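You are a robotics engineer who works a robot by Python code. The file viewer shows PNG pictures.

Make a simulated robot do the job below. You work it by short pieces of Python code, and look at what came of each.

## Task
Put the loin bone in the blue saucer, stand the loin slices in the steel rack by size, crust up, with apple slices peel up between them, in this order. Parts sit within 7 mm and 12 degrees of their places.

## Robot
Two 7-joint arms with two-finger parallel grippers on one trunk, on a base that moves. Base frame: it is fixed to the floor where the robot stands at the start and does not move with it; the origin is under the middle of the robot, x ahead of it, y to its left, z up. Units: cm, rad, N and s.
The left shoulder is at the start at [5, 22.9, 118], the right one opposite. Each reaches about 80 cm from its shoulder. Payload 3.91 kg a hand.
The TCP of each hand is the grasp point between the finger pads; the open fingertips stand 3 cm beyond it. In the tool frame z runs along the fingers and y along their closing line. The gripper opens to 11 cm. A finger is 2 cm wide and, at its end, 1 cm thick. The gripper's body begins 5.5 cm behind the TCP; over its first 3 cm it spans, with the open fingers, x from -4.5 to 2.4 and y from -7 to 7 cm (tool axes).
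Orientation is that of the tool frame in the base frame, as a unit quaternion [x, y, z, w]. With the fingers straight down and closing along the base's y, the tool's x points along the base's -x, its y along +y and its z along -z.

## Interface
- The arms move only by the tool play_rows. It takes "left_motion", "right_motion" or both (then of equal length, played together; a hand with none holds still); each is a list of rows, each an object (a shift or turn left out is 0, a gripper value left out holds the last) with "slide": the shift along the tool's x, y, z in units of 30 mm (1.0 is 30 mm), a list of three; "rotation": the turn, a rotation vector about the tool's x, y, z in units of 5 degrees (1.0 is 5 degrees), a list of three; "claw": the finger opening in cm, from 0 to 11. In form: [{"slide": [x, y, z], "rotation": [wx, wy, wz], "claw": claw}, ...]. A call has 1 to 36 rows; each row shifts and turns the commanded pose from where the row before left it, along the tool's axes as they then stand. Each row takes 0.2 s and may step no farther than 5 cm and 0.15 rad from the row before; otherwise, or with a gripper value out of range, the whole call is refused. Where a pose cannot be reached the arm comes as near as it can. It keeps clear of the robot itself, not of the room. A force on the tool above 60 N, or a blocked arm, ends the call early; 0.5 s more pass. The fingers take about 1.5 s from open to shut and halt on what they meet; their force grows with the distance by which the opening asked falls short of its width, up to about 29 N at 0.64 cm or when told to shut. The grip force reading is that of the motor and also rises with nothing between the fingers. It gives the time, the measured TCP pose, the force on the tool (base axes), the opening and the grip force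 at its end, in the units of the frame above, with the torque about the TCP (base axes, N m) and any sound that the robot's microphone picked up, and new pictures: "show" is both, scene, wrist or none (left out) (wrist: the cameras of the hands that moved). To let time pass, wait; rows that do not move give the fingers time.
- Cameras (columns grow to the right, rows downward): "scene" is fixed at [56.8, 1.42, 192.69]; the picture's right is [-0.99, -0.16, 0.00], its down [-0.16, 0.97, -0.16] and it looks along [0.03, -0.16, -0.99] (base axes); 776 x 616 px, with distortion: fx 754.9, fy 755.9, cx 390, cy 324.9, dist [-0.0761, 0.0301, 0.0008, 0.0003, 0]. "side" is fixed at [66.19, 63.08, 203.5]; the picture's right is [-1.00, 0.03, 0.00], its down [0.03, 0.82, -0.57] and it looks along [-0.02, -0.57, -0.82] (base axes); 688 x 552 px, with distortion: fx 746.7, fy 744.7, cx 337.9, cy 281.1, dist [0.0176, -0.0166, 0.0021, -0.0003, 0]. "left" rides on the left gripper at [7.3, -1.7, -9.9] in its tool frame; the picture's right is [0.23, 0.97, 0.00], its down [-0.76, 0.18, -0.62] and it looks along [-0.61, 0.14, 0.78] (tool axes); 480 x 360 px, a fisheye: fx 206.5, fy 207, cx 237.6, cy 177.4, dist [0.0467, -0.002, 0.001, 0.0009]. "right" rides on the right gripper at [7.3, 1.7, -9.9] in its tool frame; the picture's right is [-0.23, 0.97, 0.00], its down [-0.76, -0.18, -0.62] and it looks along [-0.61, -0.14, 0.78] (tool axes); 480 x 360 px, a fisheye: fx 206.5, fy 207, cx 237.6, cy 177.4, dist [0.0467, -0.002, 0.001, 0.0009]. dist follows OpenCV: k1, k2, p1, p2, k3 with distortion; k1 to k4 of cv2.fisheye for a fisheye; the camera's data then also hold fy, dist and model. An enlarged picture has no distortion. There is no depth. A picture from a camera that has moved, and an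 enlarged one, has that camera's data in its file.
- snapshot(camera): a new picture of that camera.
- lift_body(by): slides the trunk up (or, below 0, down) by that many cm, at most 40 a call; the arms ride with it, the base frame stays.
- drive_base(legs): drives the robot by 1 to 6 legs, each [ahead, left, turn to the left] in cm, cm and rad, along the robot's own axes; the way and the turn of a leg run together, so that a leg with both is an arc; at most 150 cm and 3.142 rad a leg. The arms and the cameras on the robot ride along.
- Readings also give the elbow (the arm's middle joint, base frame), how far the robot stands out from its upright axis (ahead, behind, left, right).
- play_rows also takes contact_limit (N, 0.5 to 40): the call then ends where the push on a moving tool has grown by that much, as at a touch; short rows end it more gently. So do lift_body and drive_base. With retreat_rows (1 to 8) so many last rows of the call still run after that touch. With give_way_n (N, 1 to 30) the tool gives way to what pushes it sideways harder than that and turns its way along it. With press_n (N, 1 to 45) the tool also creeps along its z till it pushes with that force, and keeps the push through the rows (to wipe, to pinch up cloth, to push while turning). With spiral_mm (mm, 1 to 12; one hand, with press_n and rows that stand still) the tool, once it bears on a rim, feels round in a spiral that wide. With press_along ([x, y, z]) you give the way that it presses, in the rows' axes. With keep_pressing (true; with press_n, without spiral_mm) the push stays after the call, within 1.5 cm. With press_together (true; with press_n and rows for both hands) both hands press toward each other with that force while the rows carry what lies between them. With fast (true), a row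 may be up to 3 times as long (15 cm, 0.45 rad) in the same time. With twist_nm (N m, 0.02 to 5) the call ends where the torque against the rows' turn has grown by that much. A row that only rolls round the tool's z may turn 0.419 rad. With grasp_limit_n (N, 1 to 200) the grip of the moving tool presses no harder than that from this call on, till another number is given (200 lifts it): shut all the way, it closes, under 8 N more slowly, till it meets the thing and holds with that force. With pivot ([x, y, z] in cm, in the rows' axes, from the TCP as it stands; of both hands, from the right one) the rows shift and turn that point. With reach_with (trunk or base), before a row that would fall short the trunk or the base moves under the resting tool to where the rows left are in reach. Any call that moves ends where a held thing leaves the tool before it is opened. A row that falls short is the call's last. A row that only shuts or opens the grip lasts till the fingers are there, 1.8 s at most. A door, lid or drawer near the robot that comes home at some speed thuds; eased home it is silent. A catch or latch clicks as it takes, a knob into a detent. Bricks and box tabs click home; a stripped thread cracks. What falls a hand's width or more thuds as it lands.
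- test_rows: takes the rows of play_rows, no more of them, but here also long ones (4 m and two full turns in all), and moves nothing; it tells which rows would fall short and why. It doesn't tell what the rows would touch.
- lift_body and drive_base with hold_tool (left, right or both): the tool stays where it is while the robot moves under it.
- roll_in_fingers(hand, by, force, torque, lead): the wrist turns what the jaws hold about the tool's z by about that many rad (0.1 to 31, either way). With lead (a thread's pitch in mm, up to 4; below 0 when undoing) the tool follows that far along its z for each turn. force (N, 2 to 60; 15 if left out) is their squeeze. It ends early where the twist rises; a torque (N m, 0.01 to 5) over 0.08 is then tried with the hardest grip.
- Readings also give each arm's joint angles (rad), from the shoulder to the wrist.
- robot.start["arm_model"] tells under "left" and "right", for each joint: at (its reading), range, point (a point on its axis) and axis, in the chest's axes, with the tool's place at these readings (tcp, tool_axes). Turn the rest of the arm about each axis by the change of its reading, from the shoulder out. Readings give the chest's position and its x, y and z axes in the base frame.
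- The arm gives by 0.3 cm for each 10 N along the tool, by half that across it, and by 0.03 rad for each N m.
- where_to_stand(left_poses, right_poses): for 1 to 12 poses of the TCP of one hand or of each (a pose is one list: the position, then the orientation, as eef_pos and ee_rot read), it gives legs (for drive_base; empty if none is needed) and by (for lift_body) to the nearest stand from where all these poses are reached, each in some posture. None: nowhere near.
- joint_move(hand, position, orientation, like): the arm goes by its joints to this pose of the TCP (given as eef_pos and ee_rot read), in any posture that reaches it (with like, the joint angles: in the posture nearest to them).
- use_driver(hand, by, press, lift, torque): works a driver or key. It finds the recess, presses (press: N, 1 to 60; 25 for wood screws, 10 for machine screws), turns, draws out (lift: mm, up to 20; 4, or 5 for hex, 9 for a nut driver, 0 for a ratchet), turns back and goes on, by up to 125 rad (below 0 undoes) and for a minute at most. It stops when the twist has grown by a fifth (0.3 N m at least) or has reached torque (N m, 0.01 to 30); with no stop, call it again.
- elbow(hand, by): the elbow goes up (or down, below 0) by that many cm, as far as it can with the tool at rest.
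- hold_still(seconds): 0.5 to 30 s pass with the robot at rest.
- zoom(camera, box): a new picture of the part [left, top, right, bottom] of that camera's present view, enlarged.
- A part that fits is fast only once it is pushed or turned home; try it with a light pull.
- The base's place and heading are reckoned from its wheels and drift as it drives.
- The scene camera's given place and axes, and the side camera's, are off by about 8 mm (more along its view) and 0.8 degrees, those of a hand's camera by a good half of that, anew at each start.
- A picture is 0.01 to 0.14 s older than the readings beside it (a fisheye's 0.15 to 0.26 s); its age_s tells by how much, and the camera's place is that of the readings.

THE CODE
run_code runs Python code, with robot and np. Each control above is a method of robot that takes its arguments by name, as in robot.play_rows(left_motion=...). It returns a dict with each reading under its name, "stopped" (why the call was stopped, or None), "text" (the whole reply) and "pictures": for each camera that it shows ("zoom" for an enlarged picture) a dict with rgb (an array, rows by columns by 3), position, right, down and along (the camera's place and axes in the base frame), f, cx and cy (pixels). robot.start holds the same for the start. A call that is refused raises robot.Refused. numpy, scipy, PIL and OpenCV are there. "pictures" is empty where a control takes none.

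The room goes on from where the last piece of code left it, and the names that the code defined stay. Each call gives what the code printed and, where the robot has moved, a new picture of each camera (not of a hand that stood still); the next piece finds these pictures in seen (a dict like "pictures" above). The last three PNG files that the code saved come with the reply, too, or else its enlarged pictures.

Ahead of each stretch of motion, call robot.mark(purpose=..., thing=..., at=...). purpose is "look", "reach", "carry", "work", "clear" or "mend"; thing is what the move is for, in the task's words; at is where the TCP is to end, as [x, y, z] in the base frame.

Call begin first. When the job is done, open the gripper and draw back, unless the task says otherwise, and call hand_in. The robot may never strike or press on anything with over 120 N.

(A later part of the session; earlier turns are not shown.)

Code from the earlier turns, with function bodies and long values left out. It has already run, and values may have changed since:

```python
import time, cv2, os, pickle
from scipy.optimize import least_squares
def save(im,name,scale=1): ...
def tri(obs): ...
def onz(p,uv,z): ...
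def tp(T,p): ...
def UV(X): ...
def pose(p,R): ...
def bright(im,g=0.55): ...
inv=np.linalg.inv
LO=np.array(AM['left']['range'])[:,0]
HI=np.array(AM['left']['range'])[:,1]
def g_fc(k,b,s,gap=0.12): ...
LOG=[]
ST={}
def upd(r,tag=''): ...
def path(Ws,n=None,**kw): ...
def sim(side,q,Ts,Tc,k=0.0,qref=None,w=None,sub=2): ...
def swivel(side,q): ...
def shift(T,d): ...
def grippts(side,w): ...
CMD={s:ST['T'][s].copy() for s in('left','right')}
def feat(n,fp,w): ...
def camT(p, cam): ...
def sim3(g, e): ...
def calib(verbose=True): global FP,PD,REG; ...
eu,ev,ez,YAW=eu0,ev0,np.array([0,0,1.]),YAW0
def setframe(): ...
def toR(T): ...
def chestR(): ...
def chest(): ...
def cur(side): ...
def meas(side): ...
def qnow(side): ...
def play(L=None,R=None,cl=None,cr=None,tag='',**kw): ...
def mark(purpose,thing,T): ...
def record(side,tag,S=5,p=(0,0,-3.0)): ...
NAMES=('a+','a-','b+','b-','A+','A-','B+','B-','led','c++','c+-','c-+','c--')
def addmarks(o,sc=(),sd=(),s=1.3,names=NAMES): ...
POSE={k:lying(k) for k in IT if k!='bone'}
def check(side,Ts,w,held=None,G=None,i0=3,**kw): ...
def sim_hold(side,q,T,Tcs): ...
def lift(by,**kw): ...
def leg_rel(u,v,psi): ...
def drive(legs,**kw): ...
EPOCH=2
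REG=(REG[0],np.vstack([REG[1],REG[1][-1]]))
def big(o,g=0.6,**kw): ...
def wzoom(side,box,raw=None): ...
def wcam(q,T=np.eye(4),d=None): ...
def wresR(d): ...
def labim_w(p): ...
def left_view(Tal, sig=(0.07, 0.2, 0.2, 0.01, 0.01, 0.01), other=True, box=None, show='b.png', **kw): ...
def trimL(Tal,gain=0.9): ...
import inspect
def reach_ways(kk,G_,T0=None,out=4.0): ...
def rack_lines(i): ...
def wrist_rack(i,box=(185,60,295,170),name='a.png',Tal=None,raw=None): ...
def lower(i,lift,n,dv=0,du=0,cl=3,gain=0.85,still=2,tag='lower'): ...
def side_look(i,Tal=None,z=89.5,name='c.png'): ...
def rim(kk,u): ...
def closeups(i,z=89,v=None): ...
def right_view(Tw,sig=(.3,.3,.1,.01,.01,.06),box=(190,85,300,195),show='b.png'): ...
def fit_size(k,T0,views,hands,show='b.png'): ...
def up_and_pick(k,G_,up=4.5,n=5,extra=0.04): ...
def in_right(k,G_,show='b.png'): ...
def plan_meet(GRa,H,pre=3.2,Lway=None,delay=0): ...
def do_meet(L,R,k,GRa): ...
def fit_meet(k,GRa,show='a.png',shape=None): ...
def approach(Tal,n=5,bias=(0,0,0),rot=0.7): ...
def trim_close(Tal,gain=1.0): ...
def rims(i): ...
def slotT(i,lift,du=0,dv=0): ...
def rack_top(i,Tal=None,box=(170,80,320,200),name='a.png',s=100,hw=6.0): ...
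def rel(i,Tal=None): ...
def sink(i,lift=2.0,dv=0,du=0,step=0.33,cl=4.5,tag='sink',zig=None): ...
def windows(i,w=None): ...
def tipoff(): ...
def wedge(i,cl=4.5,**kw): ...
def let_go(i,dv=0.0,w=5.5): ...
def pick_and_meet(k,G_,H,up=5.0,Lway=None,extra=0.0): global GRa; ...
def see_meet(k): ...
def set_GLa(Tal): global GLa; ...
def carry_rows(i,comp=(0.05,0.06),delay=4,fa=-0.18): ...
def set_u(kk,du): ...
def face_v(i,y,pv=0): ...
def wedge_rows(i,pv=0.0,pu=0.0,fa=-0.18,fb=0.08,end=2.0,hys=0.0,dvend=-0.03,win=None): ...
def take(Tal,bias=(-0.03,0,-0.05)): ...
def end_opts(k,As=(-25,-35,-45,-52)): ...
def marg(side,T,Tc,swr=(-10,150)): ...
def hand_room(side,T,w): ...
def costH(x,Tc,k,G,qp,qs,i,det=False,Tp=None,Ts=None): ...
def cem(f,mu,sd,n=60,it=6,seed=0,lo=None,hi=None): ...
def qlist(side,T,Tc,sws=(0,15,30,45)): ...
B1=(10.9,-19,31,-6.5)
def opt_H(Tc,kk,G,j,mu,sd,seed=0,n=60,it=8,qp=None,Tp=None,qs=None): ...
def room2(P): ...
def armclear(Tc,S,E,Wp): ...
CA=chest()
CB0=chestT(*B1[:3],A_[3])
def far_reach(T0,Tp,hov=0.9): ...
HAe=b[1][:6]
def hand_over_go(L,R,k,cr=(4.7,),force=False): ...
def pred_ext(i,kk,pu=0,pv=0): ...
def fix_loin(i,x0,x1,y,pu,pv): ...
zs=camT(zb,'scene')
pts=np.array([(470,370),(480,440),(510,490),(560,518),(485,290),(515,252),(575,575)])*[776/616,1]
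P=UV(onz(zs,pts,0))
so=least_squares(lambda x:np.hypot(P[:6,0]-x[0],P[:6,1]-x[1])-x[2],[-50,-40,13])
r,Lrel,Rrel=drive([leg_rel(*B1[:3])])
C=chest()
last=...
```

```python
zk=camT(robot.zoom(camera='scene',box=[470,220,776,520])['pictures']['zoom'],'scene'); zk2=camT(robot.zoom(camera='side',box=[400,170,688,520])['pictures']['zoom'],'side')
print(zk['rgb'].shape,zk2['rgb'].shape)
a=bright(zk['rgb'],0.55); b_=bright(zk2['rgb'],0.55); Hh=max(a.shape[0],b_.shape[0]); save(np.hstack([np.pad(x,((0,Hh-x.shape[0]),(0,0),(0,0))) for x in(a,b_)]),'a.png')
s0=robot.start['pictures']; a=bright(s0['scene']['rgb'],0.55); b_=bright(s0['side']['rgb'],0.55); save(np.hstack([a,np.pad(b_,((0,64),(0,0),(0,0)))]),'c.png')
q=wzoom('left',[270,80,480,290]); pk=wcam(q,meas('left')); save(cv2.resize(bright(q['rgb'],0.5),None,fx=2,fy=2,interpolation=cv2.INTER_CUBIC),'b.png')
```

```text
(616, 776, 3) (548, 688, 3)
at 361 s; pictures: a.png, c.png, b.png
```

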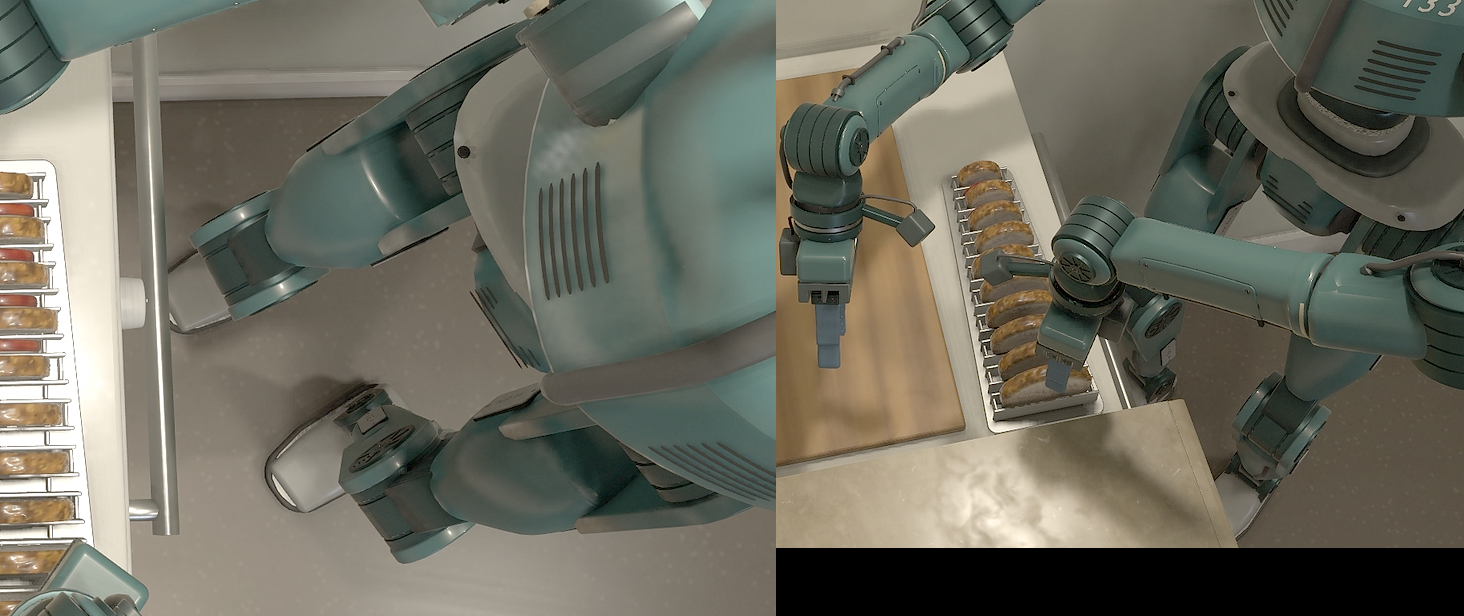

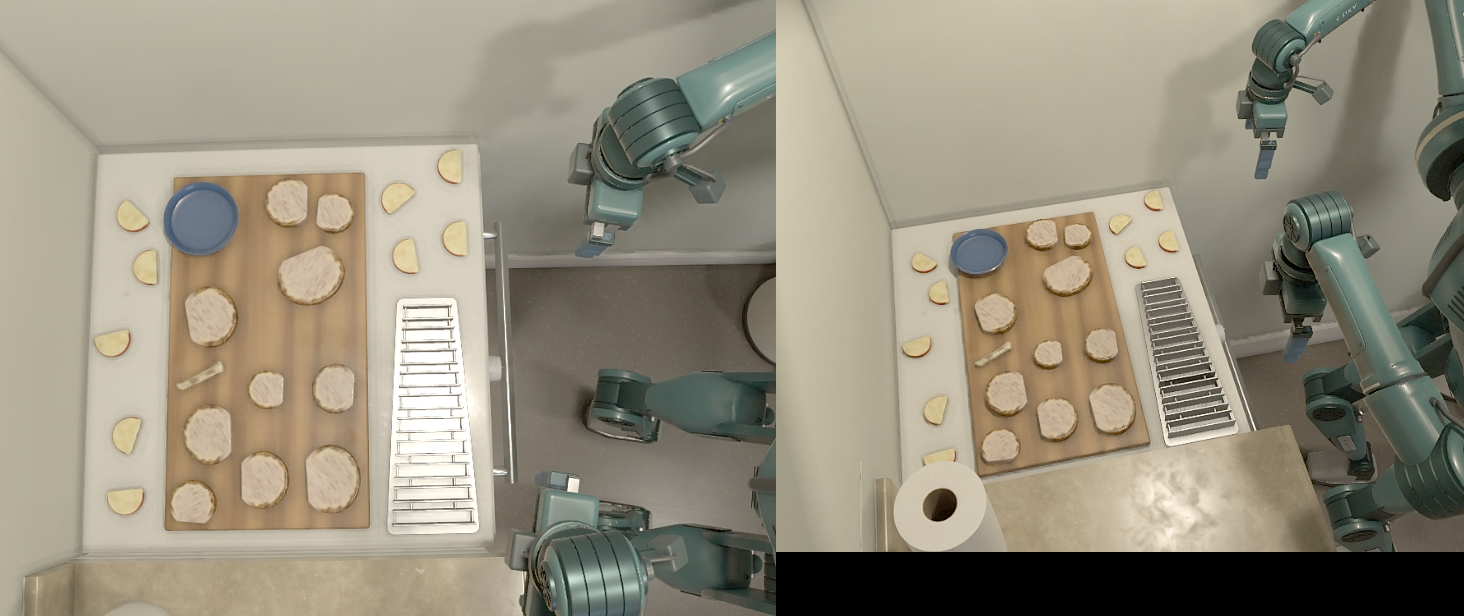

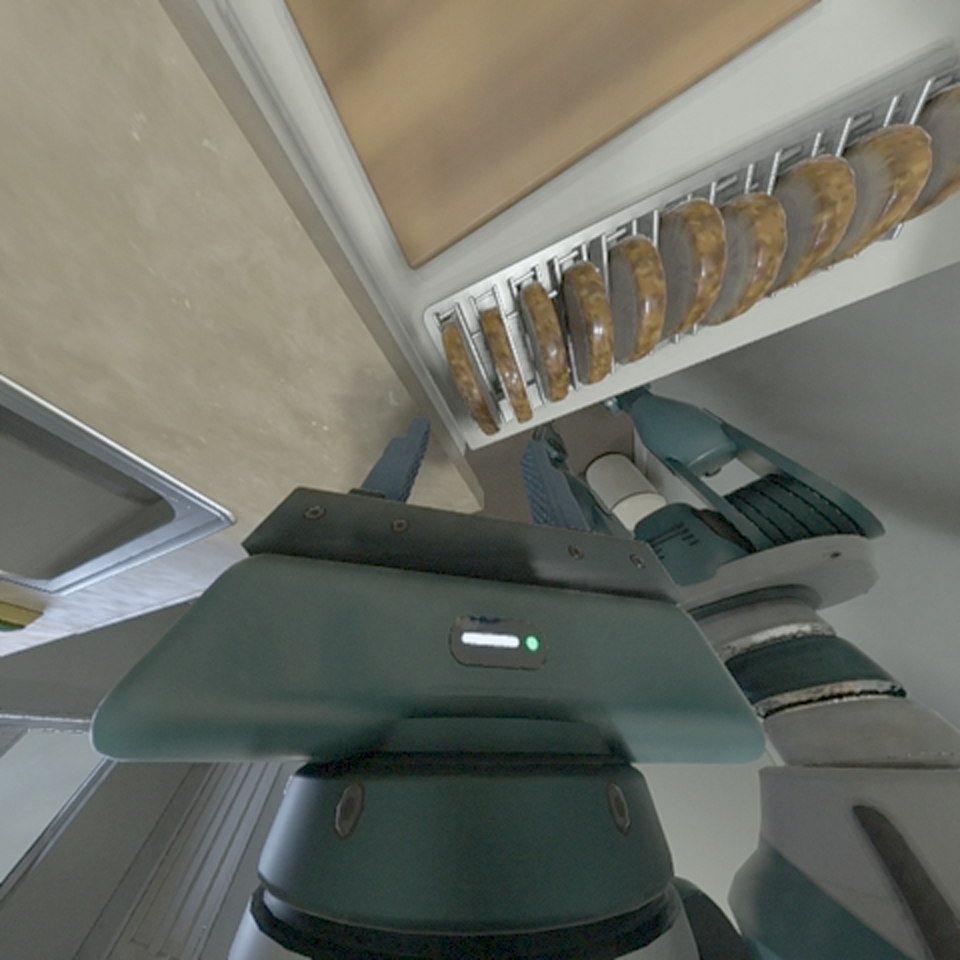

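```python
X,e=tri([(zk,(385,447)),(zk2,(1253-776,402))]); print('left knee inner cap',UV(X).round(1),e)
zkn=X[2]; C=chest()
for nm,p in(('R outer front',(192,237)),('R inner front',(232,318)),('L inner front',(341,482)),('L outer front',(398,562))):
    P=onz(zk,[p],zkn)[0]; print(nm,UV(P).round(1),(inv(C)@np.r_[P,1])[:2].round(1))
sc0=camT(s0['scene'],'scene') if 'model' in s0['scene'] else s0['scene']
for p in((598,370),(596,412)):
    P=onz(sc0,[p],zkn-2)[0]; print('start',UV(P).round(1),toR(pose(P,np.eye(3)))[:2,3].round(1))
for p in((152,100),(165,520),(140,302)): print('handle',[UV(onz(zk,[p],z)[0]).round(1) for z in(65,75)])
X,e=tri([(zk,(165,532)),(zk2,(1130-776,402))]); print(UV(X),e)
```

```text
left knee inner cap [12.2 -8.2 45.9] 0.14039441932122784
R outer front [ 29.5 -28.9  45.9] [ 10.7 -18.3]
R inner front [ 26.  -20.9  45.9] [12.  -9.6]
L inner front [16.5 -5.  45.9] [12.3  9. ]
L outer front [11.5  2.6 45.9] [12.1 18. ]
start [ 14.8 -22.   43.9] [ 18.3 -18.9]
start [ 15.7 -13.7  43.9] [ 17.8 -10.6]
handle [array([ 35.8, -38.3,  65. ]), array([ 37.3, -36. ,  75. ])]
handle [array([36.3, -2.6, 65. ]), array([37.8, -3. , 75. ])]
handle [array([ 37.6, -20.8,  65. ]), array([ 39. , -19.8,  75. ])]
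[37.143 -1.86  70.928] 0.09660917251028998
at 361 s; pictures: none, as the robot has not moved
```

```python
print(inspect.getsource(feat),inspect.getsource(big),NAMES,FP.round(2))
upd(robot.hold_still(seconds=0.5))
EPOCH+=1; REG=(REG[0],np.vstack([REG[1],REG[1][-1]]))
oR=record('right','B1r'); big(oR)
```

```text
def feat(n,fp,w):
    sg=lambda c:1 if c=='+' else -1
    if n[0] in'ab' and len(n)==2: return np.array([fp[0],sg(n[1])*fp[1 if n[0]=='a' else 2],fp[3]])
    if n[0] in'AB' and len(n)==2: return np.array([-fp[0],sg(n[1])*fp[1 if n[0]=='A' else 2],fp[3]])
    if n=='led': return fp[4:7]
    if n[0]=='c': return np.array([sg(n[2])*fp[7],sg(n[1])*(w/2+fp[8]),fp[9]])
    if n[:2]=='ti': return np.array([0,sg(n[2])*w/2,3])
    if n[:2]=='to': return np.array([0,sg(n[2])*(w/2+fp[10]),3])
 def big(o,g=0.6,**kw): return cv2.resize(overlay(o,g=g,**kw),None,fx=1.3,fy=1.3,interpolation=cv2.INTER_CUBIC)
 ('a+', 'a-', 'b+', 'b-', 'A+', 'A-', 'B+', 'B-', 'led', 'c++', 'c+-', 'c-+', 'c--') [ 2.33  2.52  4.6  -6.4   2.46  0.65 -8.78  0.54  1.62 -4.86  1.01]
at 361 s; pictures: scene, side, 838_zoom.png, 839_zoom.png
```

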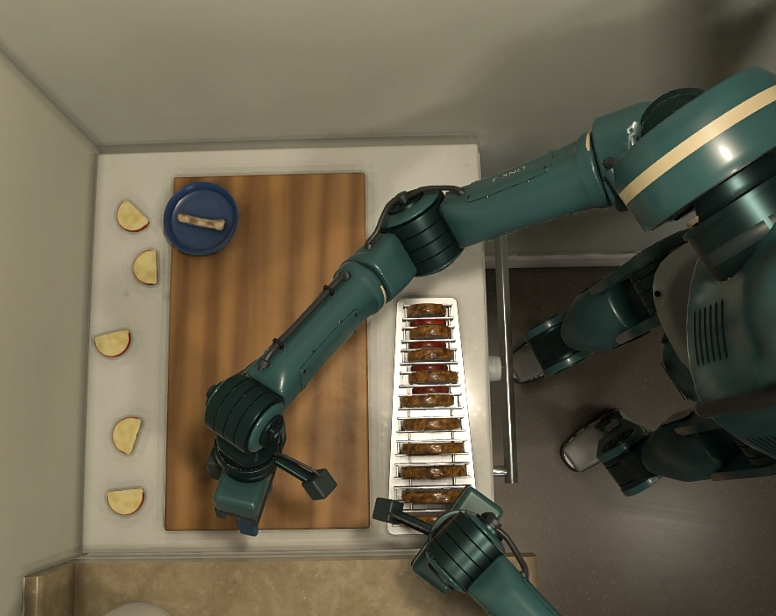

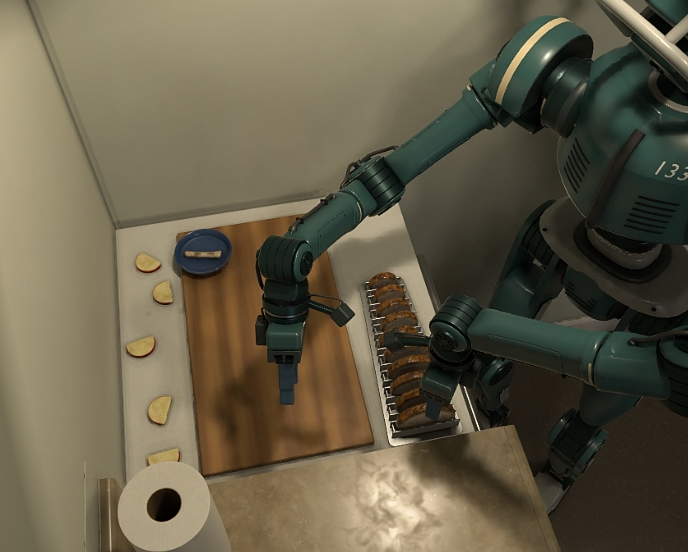

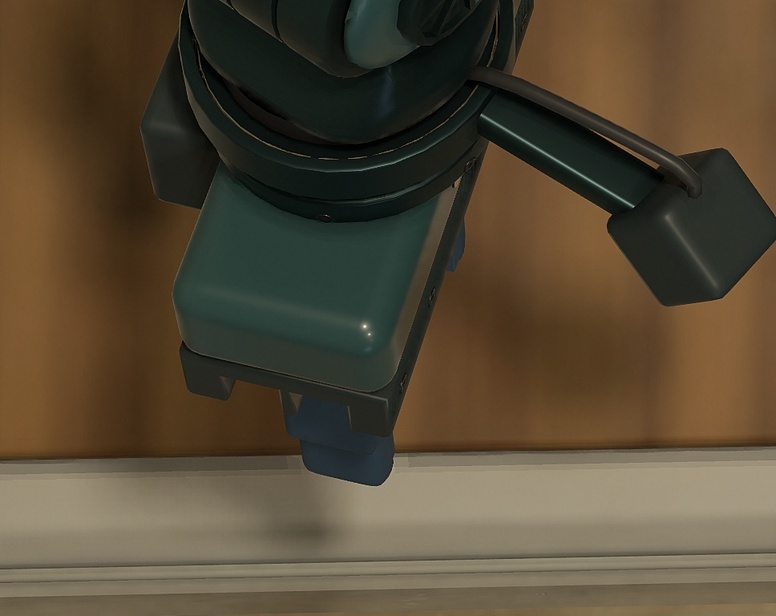

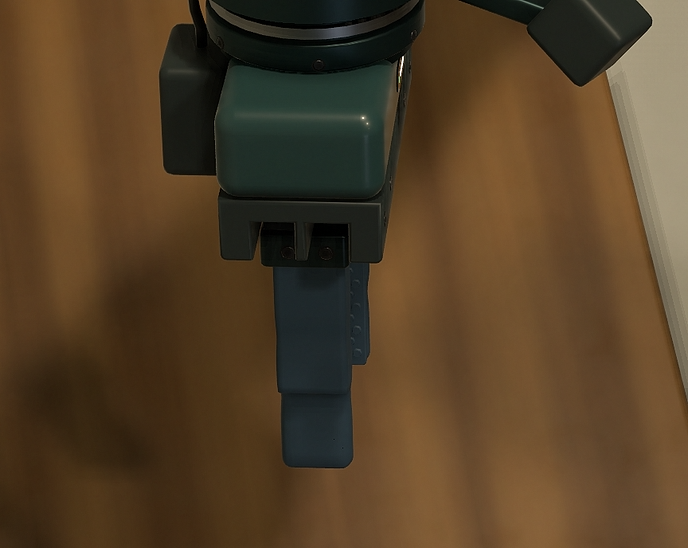

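```python
oL=record('left','B1l'); save(big(oR),'a.png'); save(big(oL),'b.png')
```

```text
at 361 s; pictures: a.png, b.png
```

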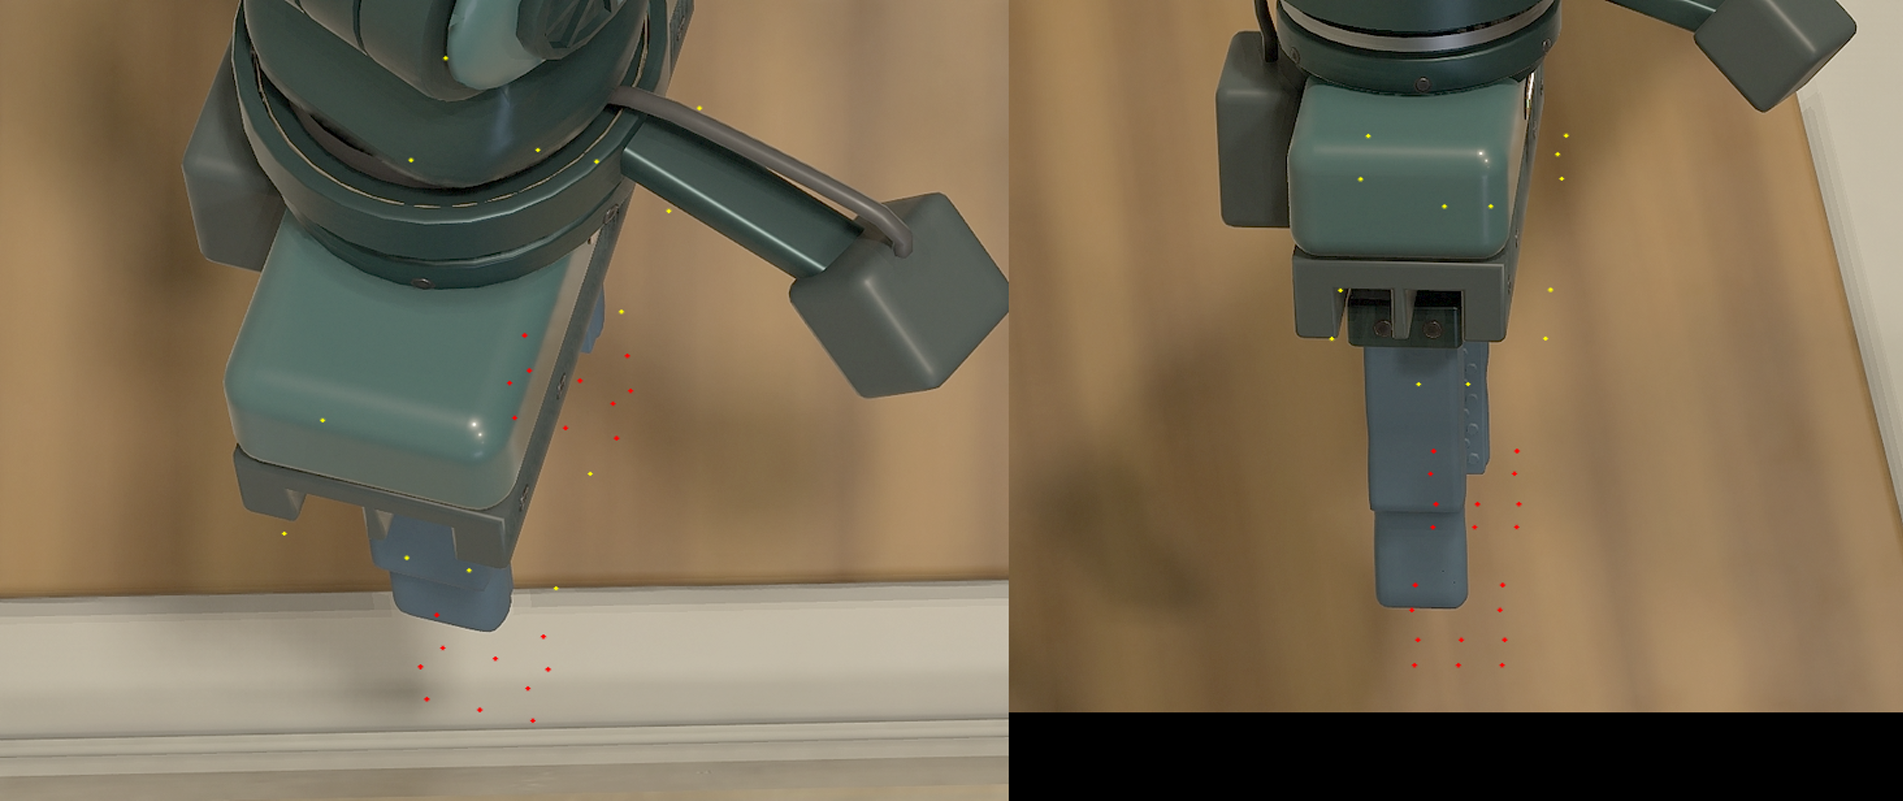

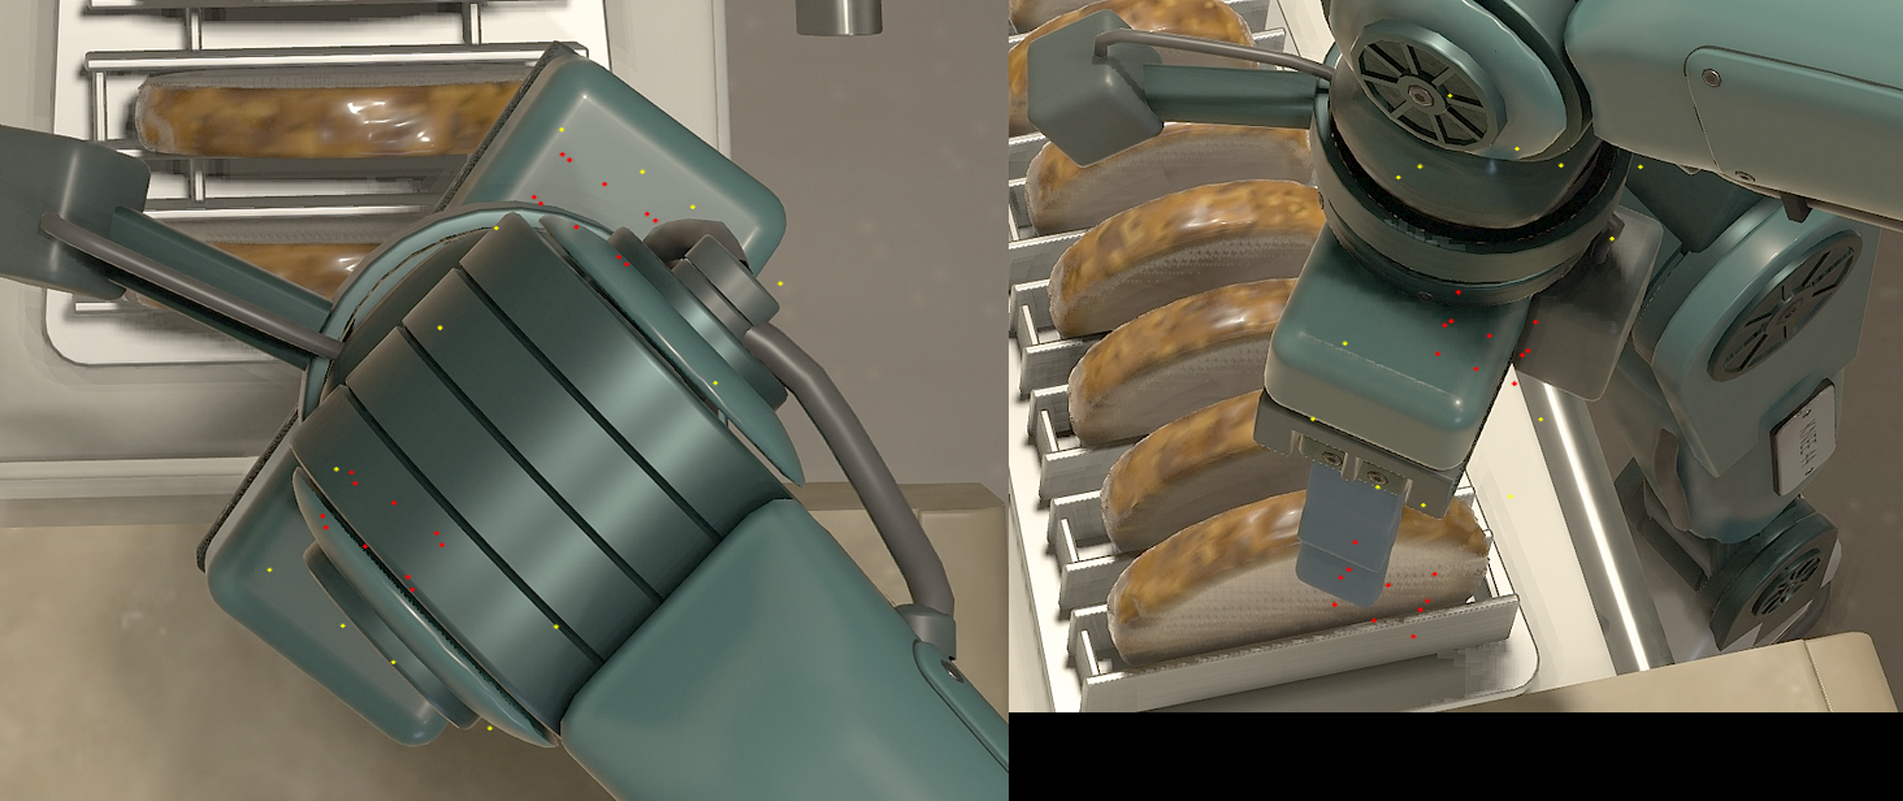

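```python
d=(eu*0.65-ev*1.5); REG[1][-1,:2]-=d[:2]
addmarks(oR,sc=[(523,497),(561,386),(611,215)],sd=[(1383,328),(1432,328)]); addmarks(oL,sd=[(1333,458),(1378,477)])
calib(); save(big(oR),'a.png'); save(big(oL),'b.png')
C=chest(); print(UV(C[:3,3]).round(2),np.degrees(np.arctan2(C[:3,0]@ev,C[:3,0]@eu)).round(2))
```

```text
{'scene': ['b+', 'a+', 'led'], 'sidec': ['c+-', 'c++']}
{'scene': [], 'sidec': ['c-+', 'c--']}
g [0.002 0.243 0.001 0.   ] sd [0.001 0.06  0.001 0.001]
e [[0.1229, 0.2695, 0.0004], [0.3406, 1.1058, 0.018], [0.1371, 0.1337, -0.0021], [0.0463, 1.3877, 0.0322]] sd [0.119 0.065 0.005]
fp [ 2.329  2.52   4.598 -6.398  2.511  0.626 -8.831  0.545  1.626 -4.854  1.01 ]
   Lc aligned [ 0.02  0.02 -0.06] [-0.01  0.06  0.05]
   after drive 2 R [-0.02  0.02 -0.02] [-0.01 -0.01  0.02]
   after drive 2 L [-0.01 -0.03  0.01] [-0.02 -0.05 -0.09]
   Ad hover [0.03 0.01 0.01] [-0.    0.02 -0.08]
   B1r [-0.    0.01 -0.01] [ 0.03 -0.01 -0.05]
   B1l [ 0.   -0.01  0.01] [ 0.01  0.   -0.  ]
  big: [('s', 'scene', 'to+', array([-5.7, -1.7])), ('B1r', 'scene', 'led', array([-7.3,  6. ]))]
[ 10.66 -18.53 126.57] 29.86
at 361 s; pictures: a.png, b.png
```

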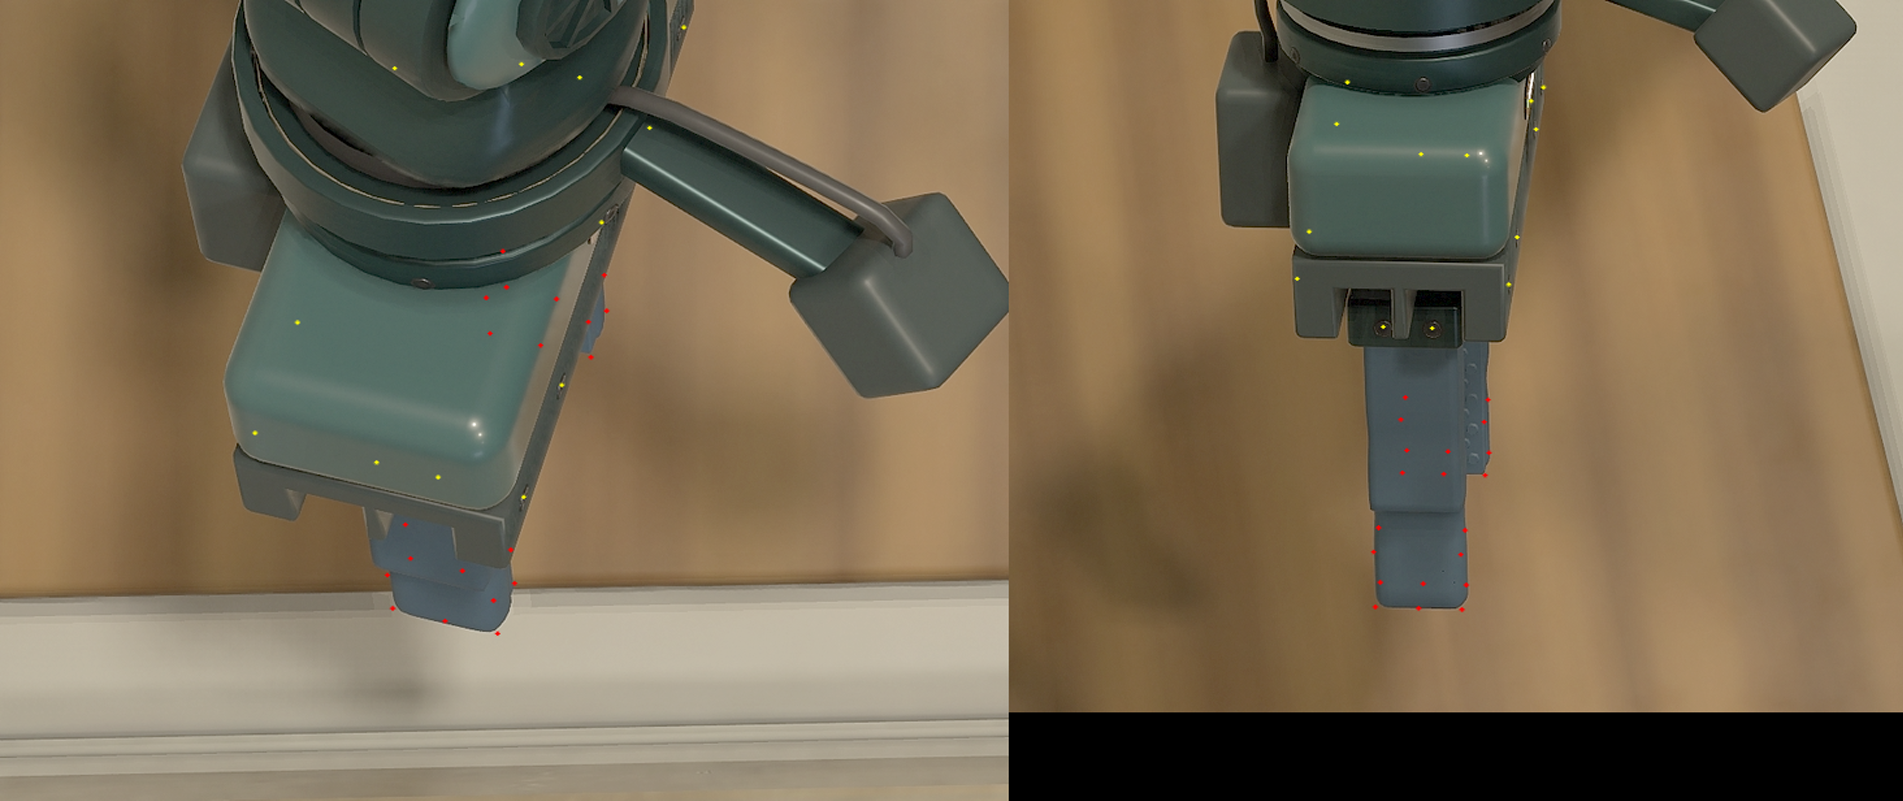

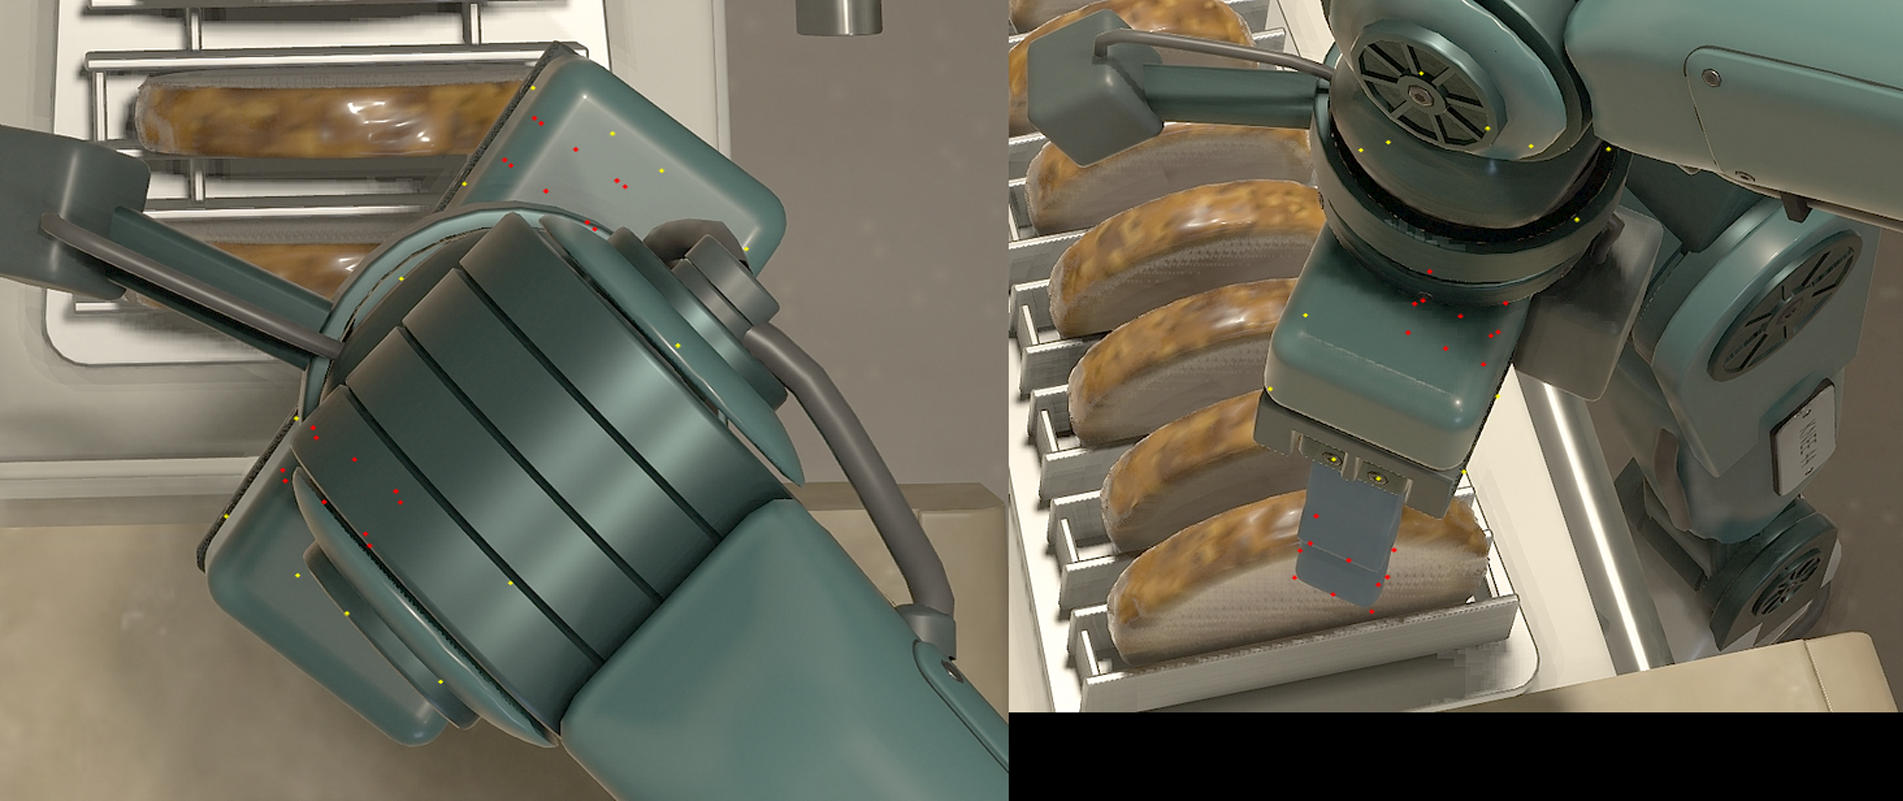

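```python
del oR['marks']['scene']['led']; calib()
C=chest(); B1=(*UV(C[:3,3])[:2],np.degrees(np.arctan2(C[:3,0]@ev,C[:3,0]@eu))); print(np.round(B1,2),C[2,3])
for z in(114,112.5,111.5,110.5):
    Tc=shift(C,ez*(z-C[2,3]))
    print(z,[(kk,b_,[a[3] for a in qlist('right',POSE[kk]@g_fc(kk,b_,1,0.13),Tc,(45,)) if a[0]<0],[a[3] for a in qlist('right',shift(POSE[kk]@g_fc(kk,b_,1,0.13),ez*2.5),Tc,(45,)) if a[0]<0]) for kk in('Ae','Ag') for b_ in(38,42)])
Tc=shift(C,ez*(111.5-C[2,3])); st=[shift(C,ez*(111.5-C[2,3])*t) for t in np.linspace(0.15,1,7)]
for s in('left','right'):
    o=sim_hold(s,qnow(s),cur(s),st); print(s,[(round(a[2],1),round(a[4],2)) for a in o],o[-1][0].round(2),round(swivel(s,o[-1][0])))
```

```text
g [0.002 0.244 0.001 0.   ] sd [0.001 0.06  0.001 0.001]
e [[0.1215, 0.27, 0.0004], [0.3402, 1.1047, 0.0181], [0.1401, 0.1331, -0.0021], [-0.0119, 1.3683, 0.0296]] sd [0.116 0.064 0.005]
fp [ 2.327  2.52   4.597 -6.4    2.456  0.646 -8.782  0.545  1.628 -4.865  1.008]
   Lc aligned [ 0.02  0.02 -0.07] [0.   0.05 0.03]
   after drive 2 R [-0.02  0.02 -0.02] [-0.01 -0.04  0.02]
   after drive 2 L [-0.01 -0.03  0.01] [-0.01  0.01 -0.09]
   Ad hover [0.03 0.01 0.01] [-0.    0.02 -0.08]
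   B1r [-0.01 -0.   -0.  ] [ 0.01 -0.    0.  ]
   B1l [ 0.01  0.   -0.  ] [-0.    0.01 -0.  ]
  big: [('s', 'scene', 'to+', array([-5.8, -1.8]))]
[ 10.71 -18.66  30.01] 126.56588635928821
114 [('Ae', 38, [0.44], [0.52]), ('Ae', 42, [0.55], [0.62]), ('Ag', 38, [0.57], [0.63]), ('Ag', 42, [0.71], [0.76])]
112.5 [('Ae', 38, [0.49], [0.55]), ('Ae', 42, [0.59], [0.65]), ('Ag', 38, [0.61], [0.66]), ('Ag', 42, [0.74], [0.78])]
111.5 [('Ae', 38, [0.52], [0.57]), ('Ae', 42, [0.62], [0.66]), ('Ag', 38, [0.63], [0.67]), ('Ag', 42, [0.76], [0.8])]
110.5 [('Ae', 38, [0.54], [0.58]), ('Ae', 42, [0.64], [0.68]), ('Ag', 38, [0.65], [0.69]), ('Ag', 42, [0.77], [0.81])]
left [(np.float64(20.1), np.float64(0.55)), (np.float64(20.1), np.float64(0.56)), (np.float64(20.1), np.float64(0.57)), (np.float64(20.1), np.float64(0.58)), (np.float64(20.1), np.float64(0.59)), (np.float64(20.1), np.float64(0.59)), (np.float64(20.1), np.float64(0.6))] [ 1.99  0.19 -1.86  1.58 -1.15  1.38  0.11] 115
right [(np.float64(10.7), np.float64(0.42)), (np.float64(9.5), np.float64(0.38)), (np.float64(8.3), np.float64(0.34)), (np.float64(7.2), np.float64(0.3)), (np.float64(6.1), np.float64(0.26)), (np.float64(5.2), np.float64(0.23)), (np.float64(4.4), np.float64(0.2))] [ 1.17  0.31 -0.43  1.31  0.92 -1.81  1.29] 30
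at 361 s; pictures: none, as the robot has not moved
```

```python
mark('reach','apple slice',cur('right'))
r=lift(113-chest()[2,3],hold_tool='both')
print(qnow('left').round(2),round(swivel('left',qnow('left'))),qnow('right').round(2),round(swivel('right',qnow('right'))),ST['stands out'])
k='Ae'; G_=g_fc(k,40,1,0.13); Tp=POSE[k]@G_
rr=path(far_reach(cur('right'),Tp,hov=1.2)); print(check('right',rr,4.7))
o=sim('right',qnow('right'),rr+[Tp],chest()); print([(round(a[3],1),round(np.minimum(a[0]-LO,HI-a[0]).min(),2)) for a in o][::2])
b=opt_H(chest(),'Ae',G_,4,[*HAe,33],[3,3,2,12,12,12,1],it=6,n=50,qp=o[-1][0])
```

```text
lift -13.72 None [('left', array([ 0.17, -0.03, -0.06])), ('right', array([-0.01, -0.1 ,  0.21]))]
[ 1.96  0.19 -1.88  1.57 -1.18  1.36  0.1 ] 115 [ 1.14  0.32 -0.43  1.32  0.92 -1.79  1.28] 30 [65.2, 29.5, 33.0, 38.6]
  n 18 step [3.52 0.09] err 0.0 lim j6 0.18 room 4.8 dq 0.12 sw 54 [ 1.16  0.67 -0.73  0.58  0.29 -1.27  1.16]
   [('Ae', 0.83, 17), ('room', 1.33, 17), ('saucer', 2.26, 17), ('board', 3.44, 17)] every row is in reach
True
[(np.float64(4.9), np.float64(0.22)), (np.float64(5.4), np.float64(0.19)), (np.float64(7.0), np.float64(0.18)), (np.float64(8.6), np.float64(0.2)), (np.float64(6.4), np.float64(0.26)), (np.float64(5.2), np.float64(0.34)), (np.float64(4.8), np.float64(0.47)), (np.float64(5.8), np.float64(0.64)), (np.float64(6.8), np.float64(0.55)), (np.float64(7.3), np.float64(0.52))]
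Ae sw 33
  H [ 68.1   1.7  96.9  73.4  35.9 -31.5] tot 8.54 hg 1.1 hr 3.4 ag 3.5 | R c 3.0 m 0.27 room 2.5 n 13 [ 1.11  0.36 -0.4   1.16  1.33 -1.73  0.58] 30 | L c 1.3 m 0.22/0.48 room 12.8 n 10 [ 1.47  0.03 -1.34  0.72 -1.12  1.19 -0.44] 76
at 364 s; pictures: scene, side
```

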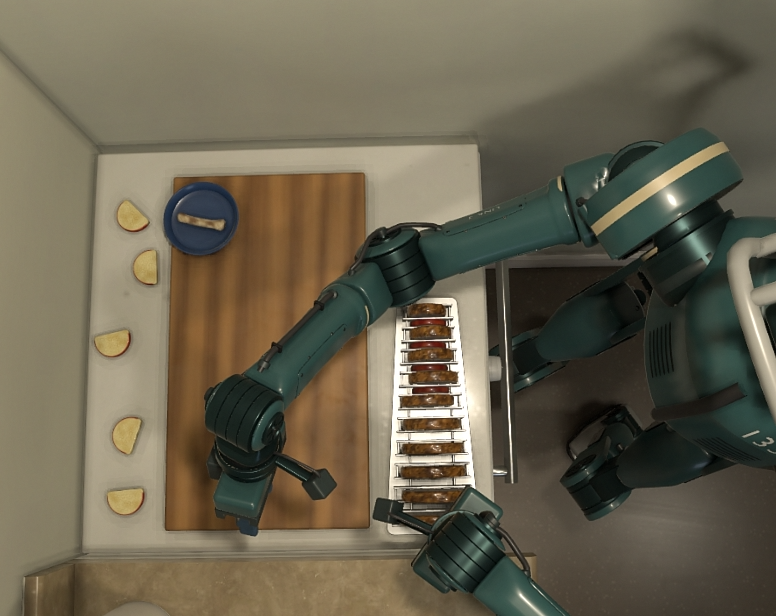

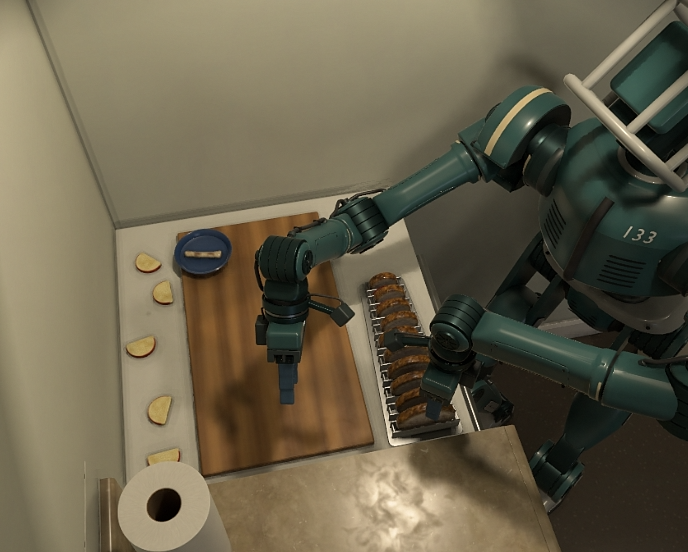

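```python
P=UV(tp(Tp,grippts('right',4.7))); d=np.hypot(P[:,0]-83.4,P[:,1]+41.4); m=d<6.5; j=np.where(m)[0][P[m,2].argmin()]; print('lowest over saucer',P[j].round(1),grippts('right',4.7)[j],'cam',UV(tp(Tp,[8,1.7,-11])[0]).round(1))
if P[j,2]>88.9:
    mark('reach','apple slice',Tp); r=play(R=rr+[rr[-1]]*2,tag='reach')
    Tw=right_view(POSE[k],box=(190,75,300,185)); print(UV(Tw[:3,3]).round(2),UV(POSE[k][:3,3]).round(2))
    o=record('right','Ae hover'); save(big(o),'a.png')
```

```text
lowest over saucer [ 88.9 -42.   89.9] [ 1.3  -3.85 -3.9 ] cam [ 85.9 -31.2  91.1]
  reach right at [ 94.59 -41.49  89.11] err [0.5  0.18 0.14] [ 0.3  -0.02  0.41] F [ 0.3 -0.2 -0.7] w 4.68 gf 0.2 q [ 1.2   0.63 -0.7   0.48  0.26 -1.22  1.12] sw 50
    t 368.2 stopped None chest z 113.18 []
  shift [-0.06  0.33  0.26] turn [ 0.4  0.3 -0.3] n [86] inl 0.98 
[ 93.97 -42.98  85.36] [ 94.25 -43.17  85.1 ]
at 368 s; pictures: scene, right, side, b.png, a.png
```

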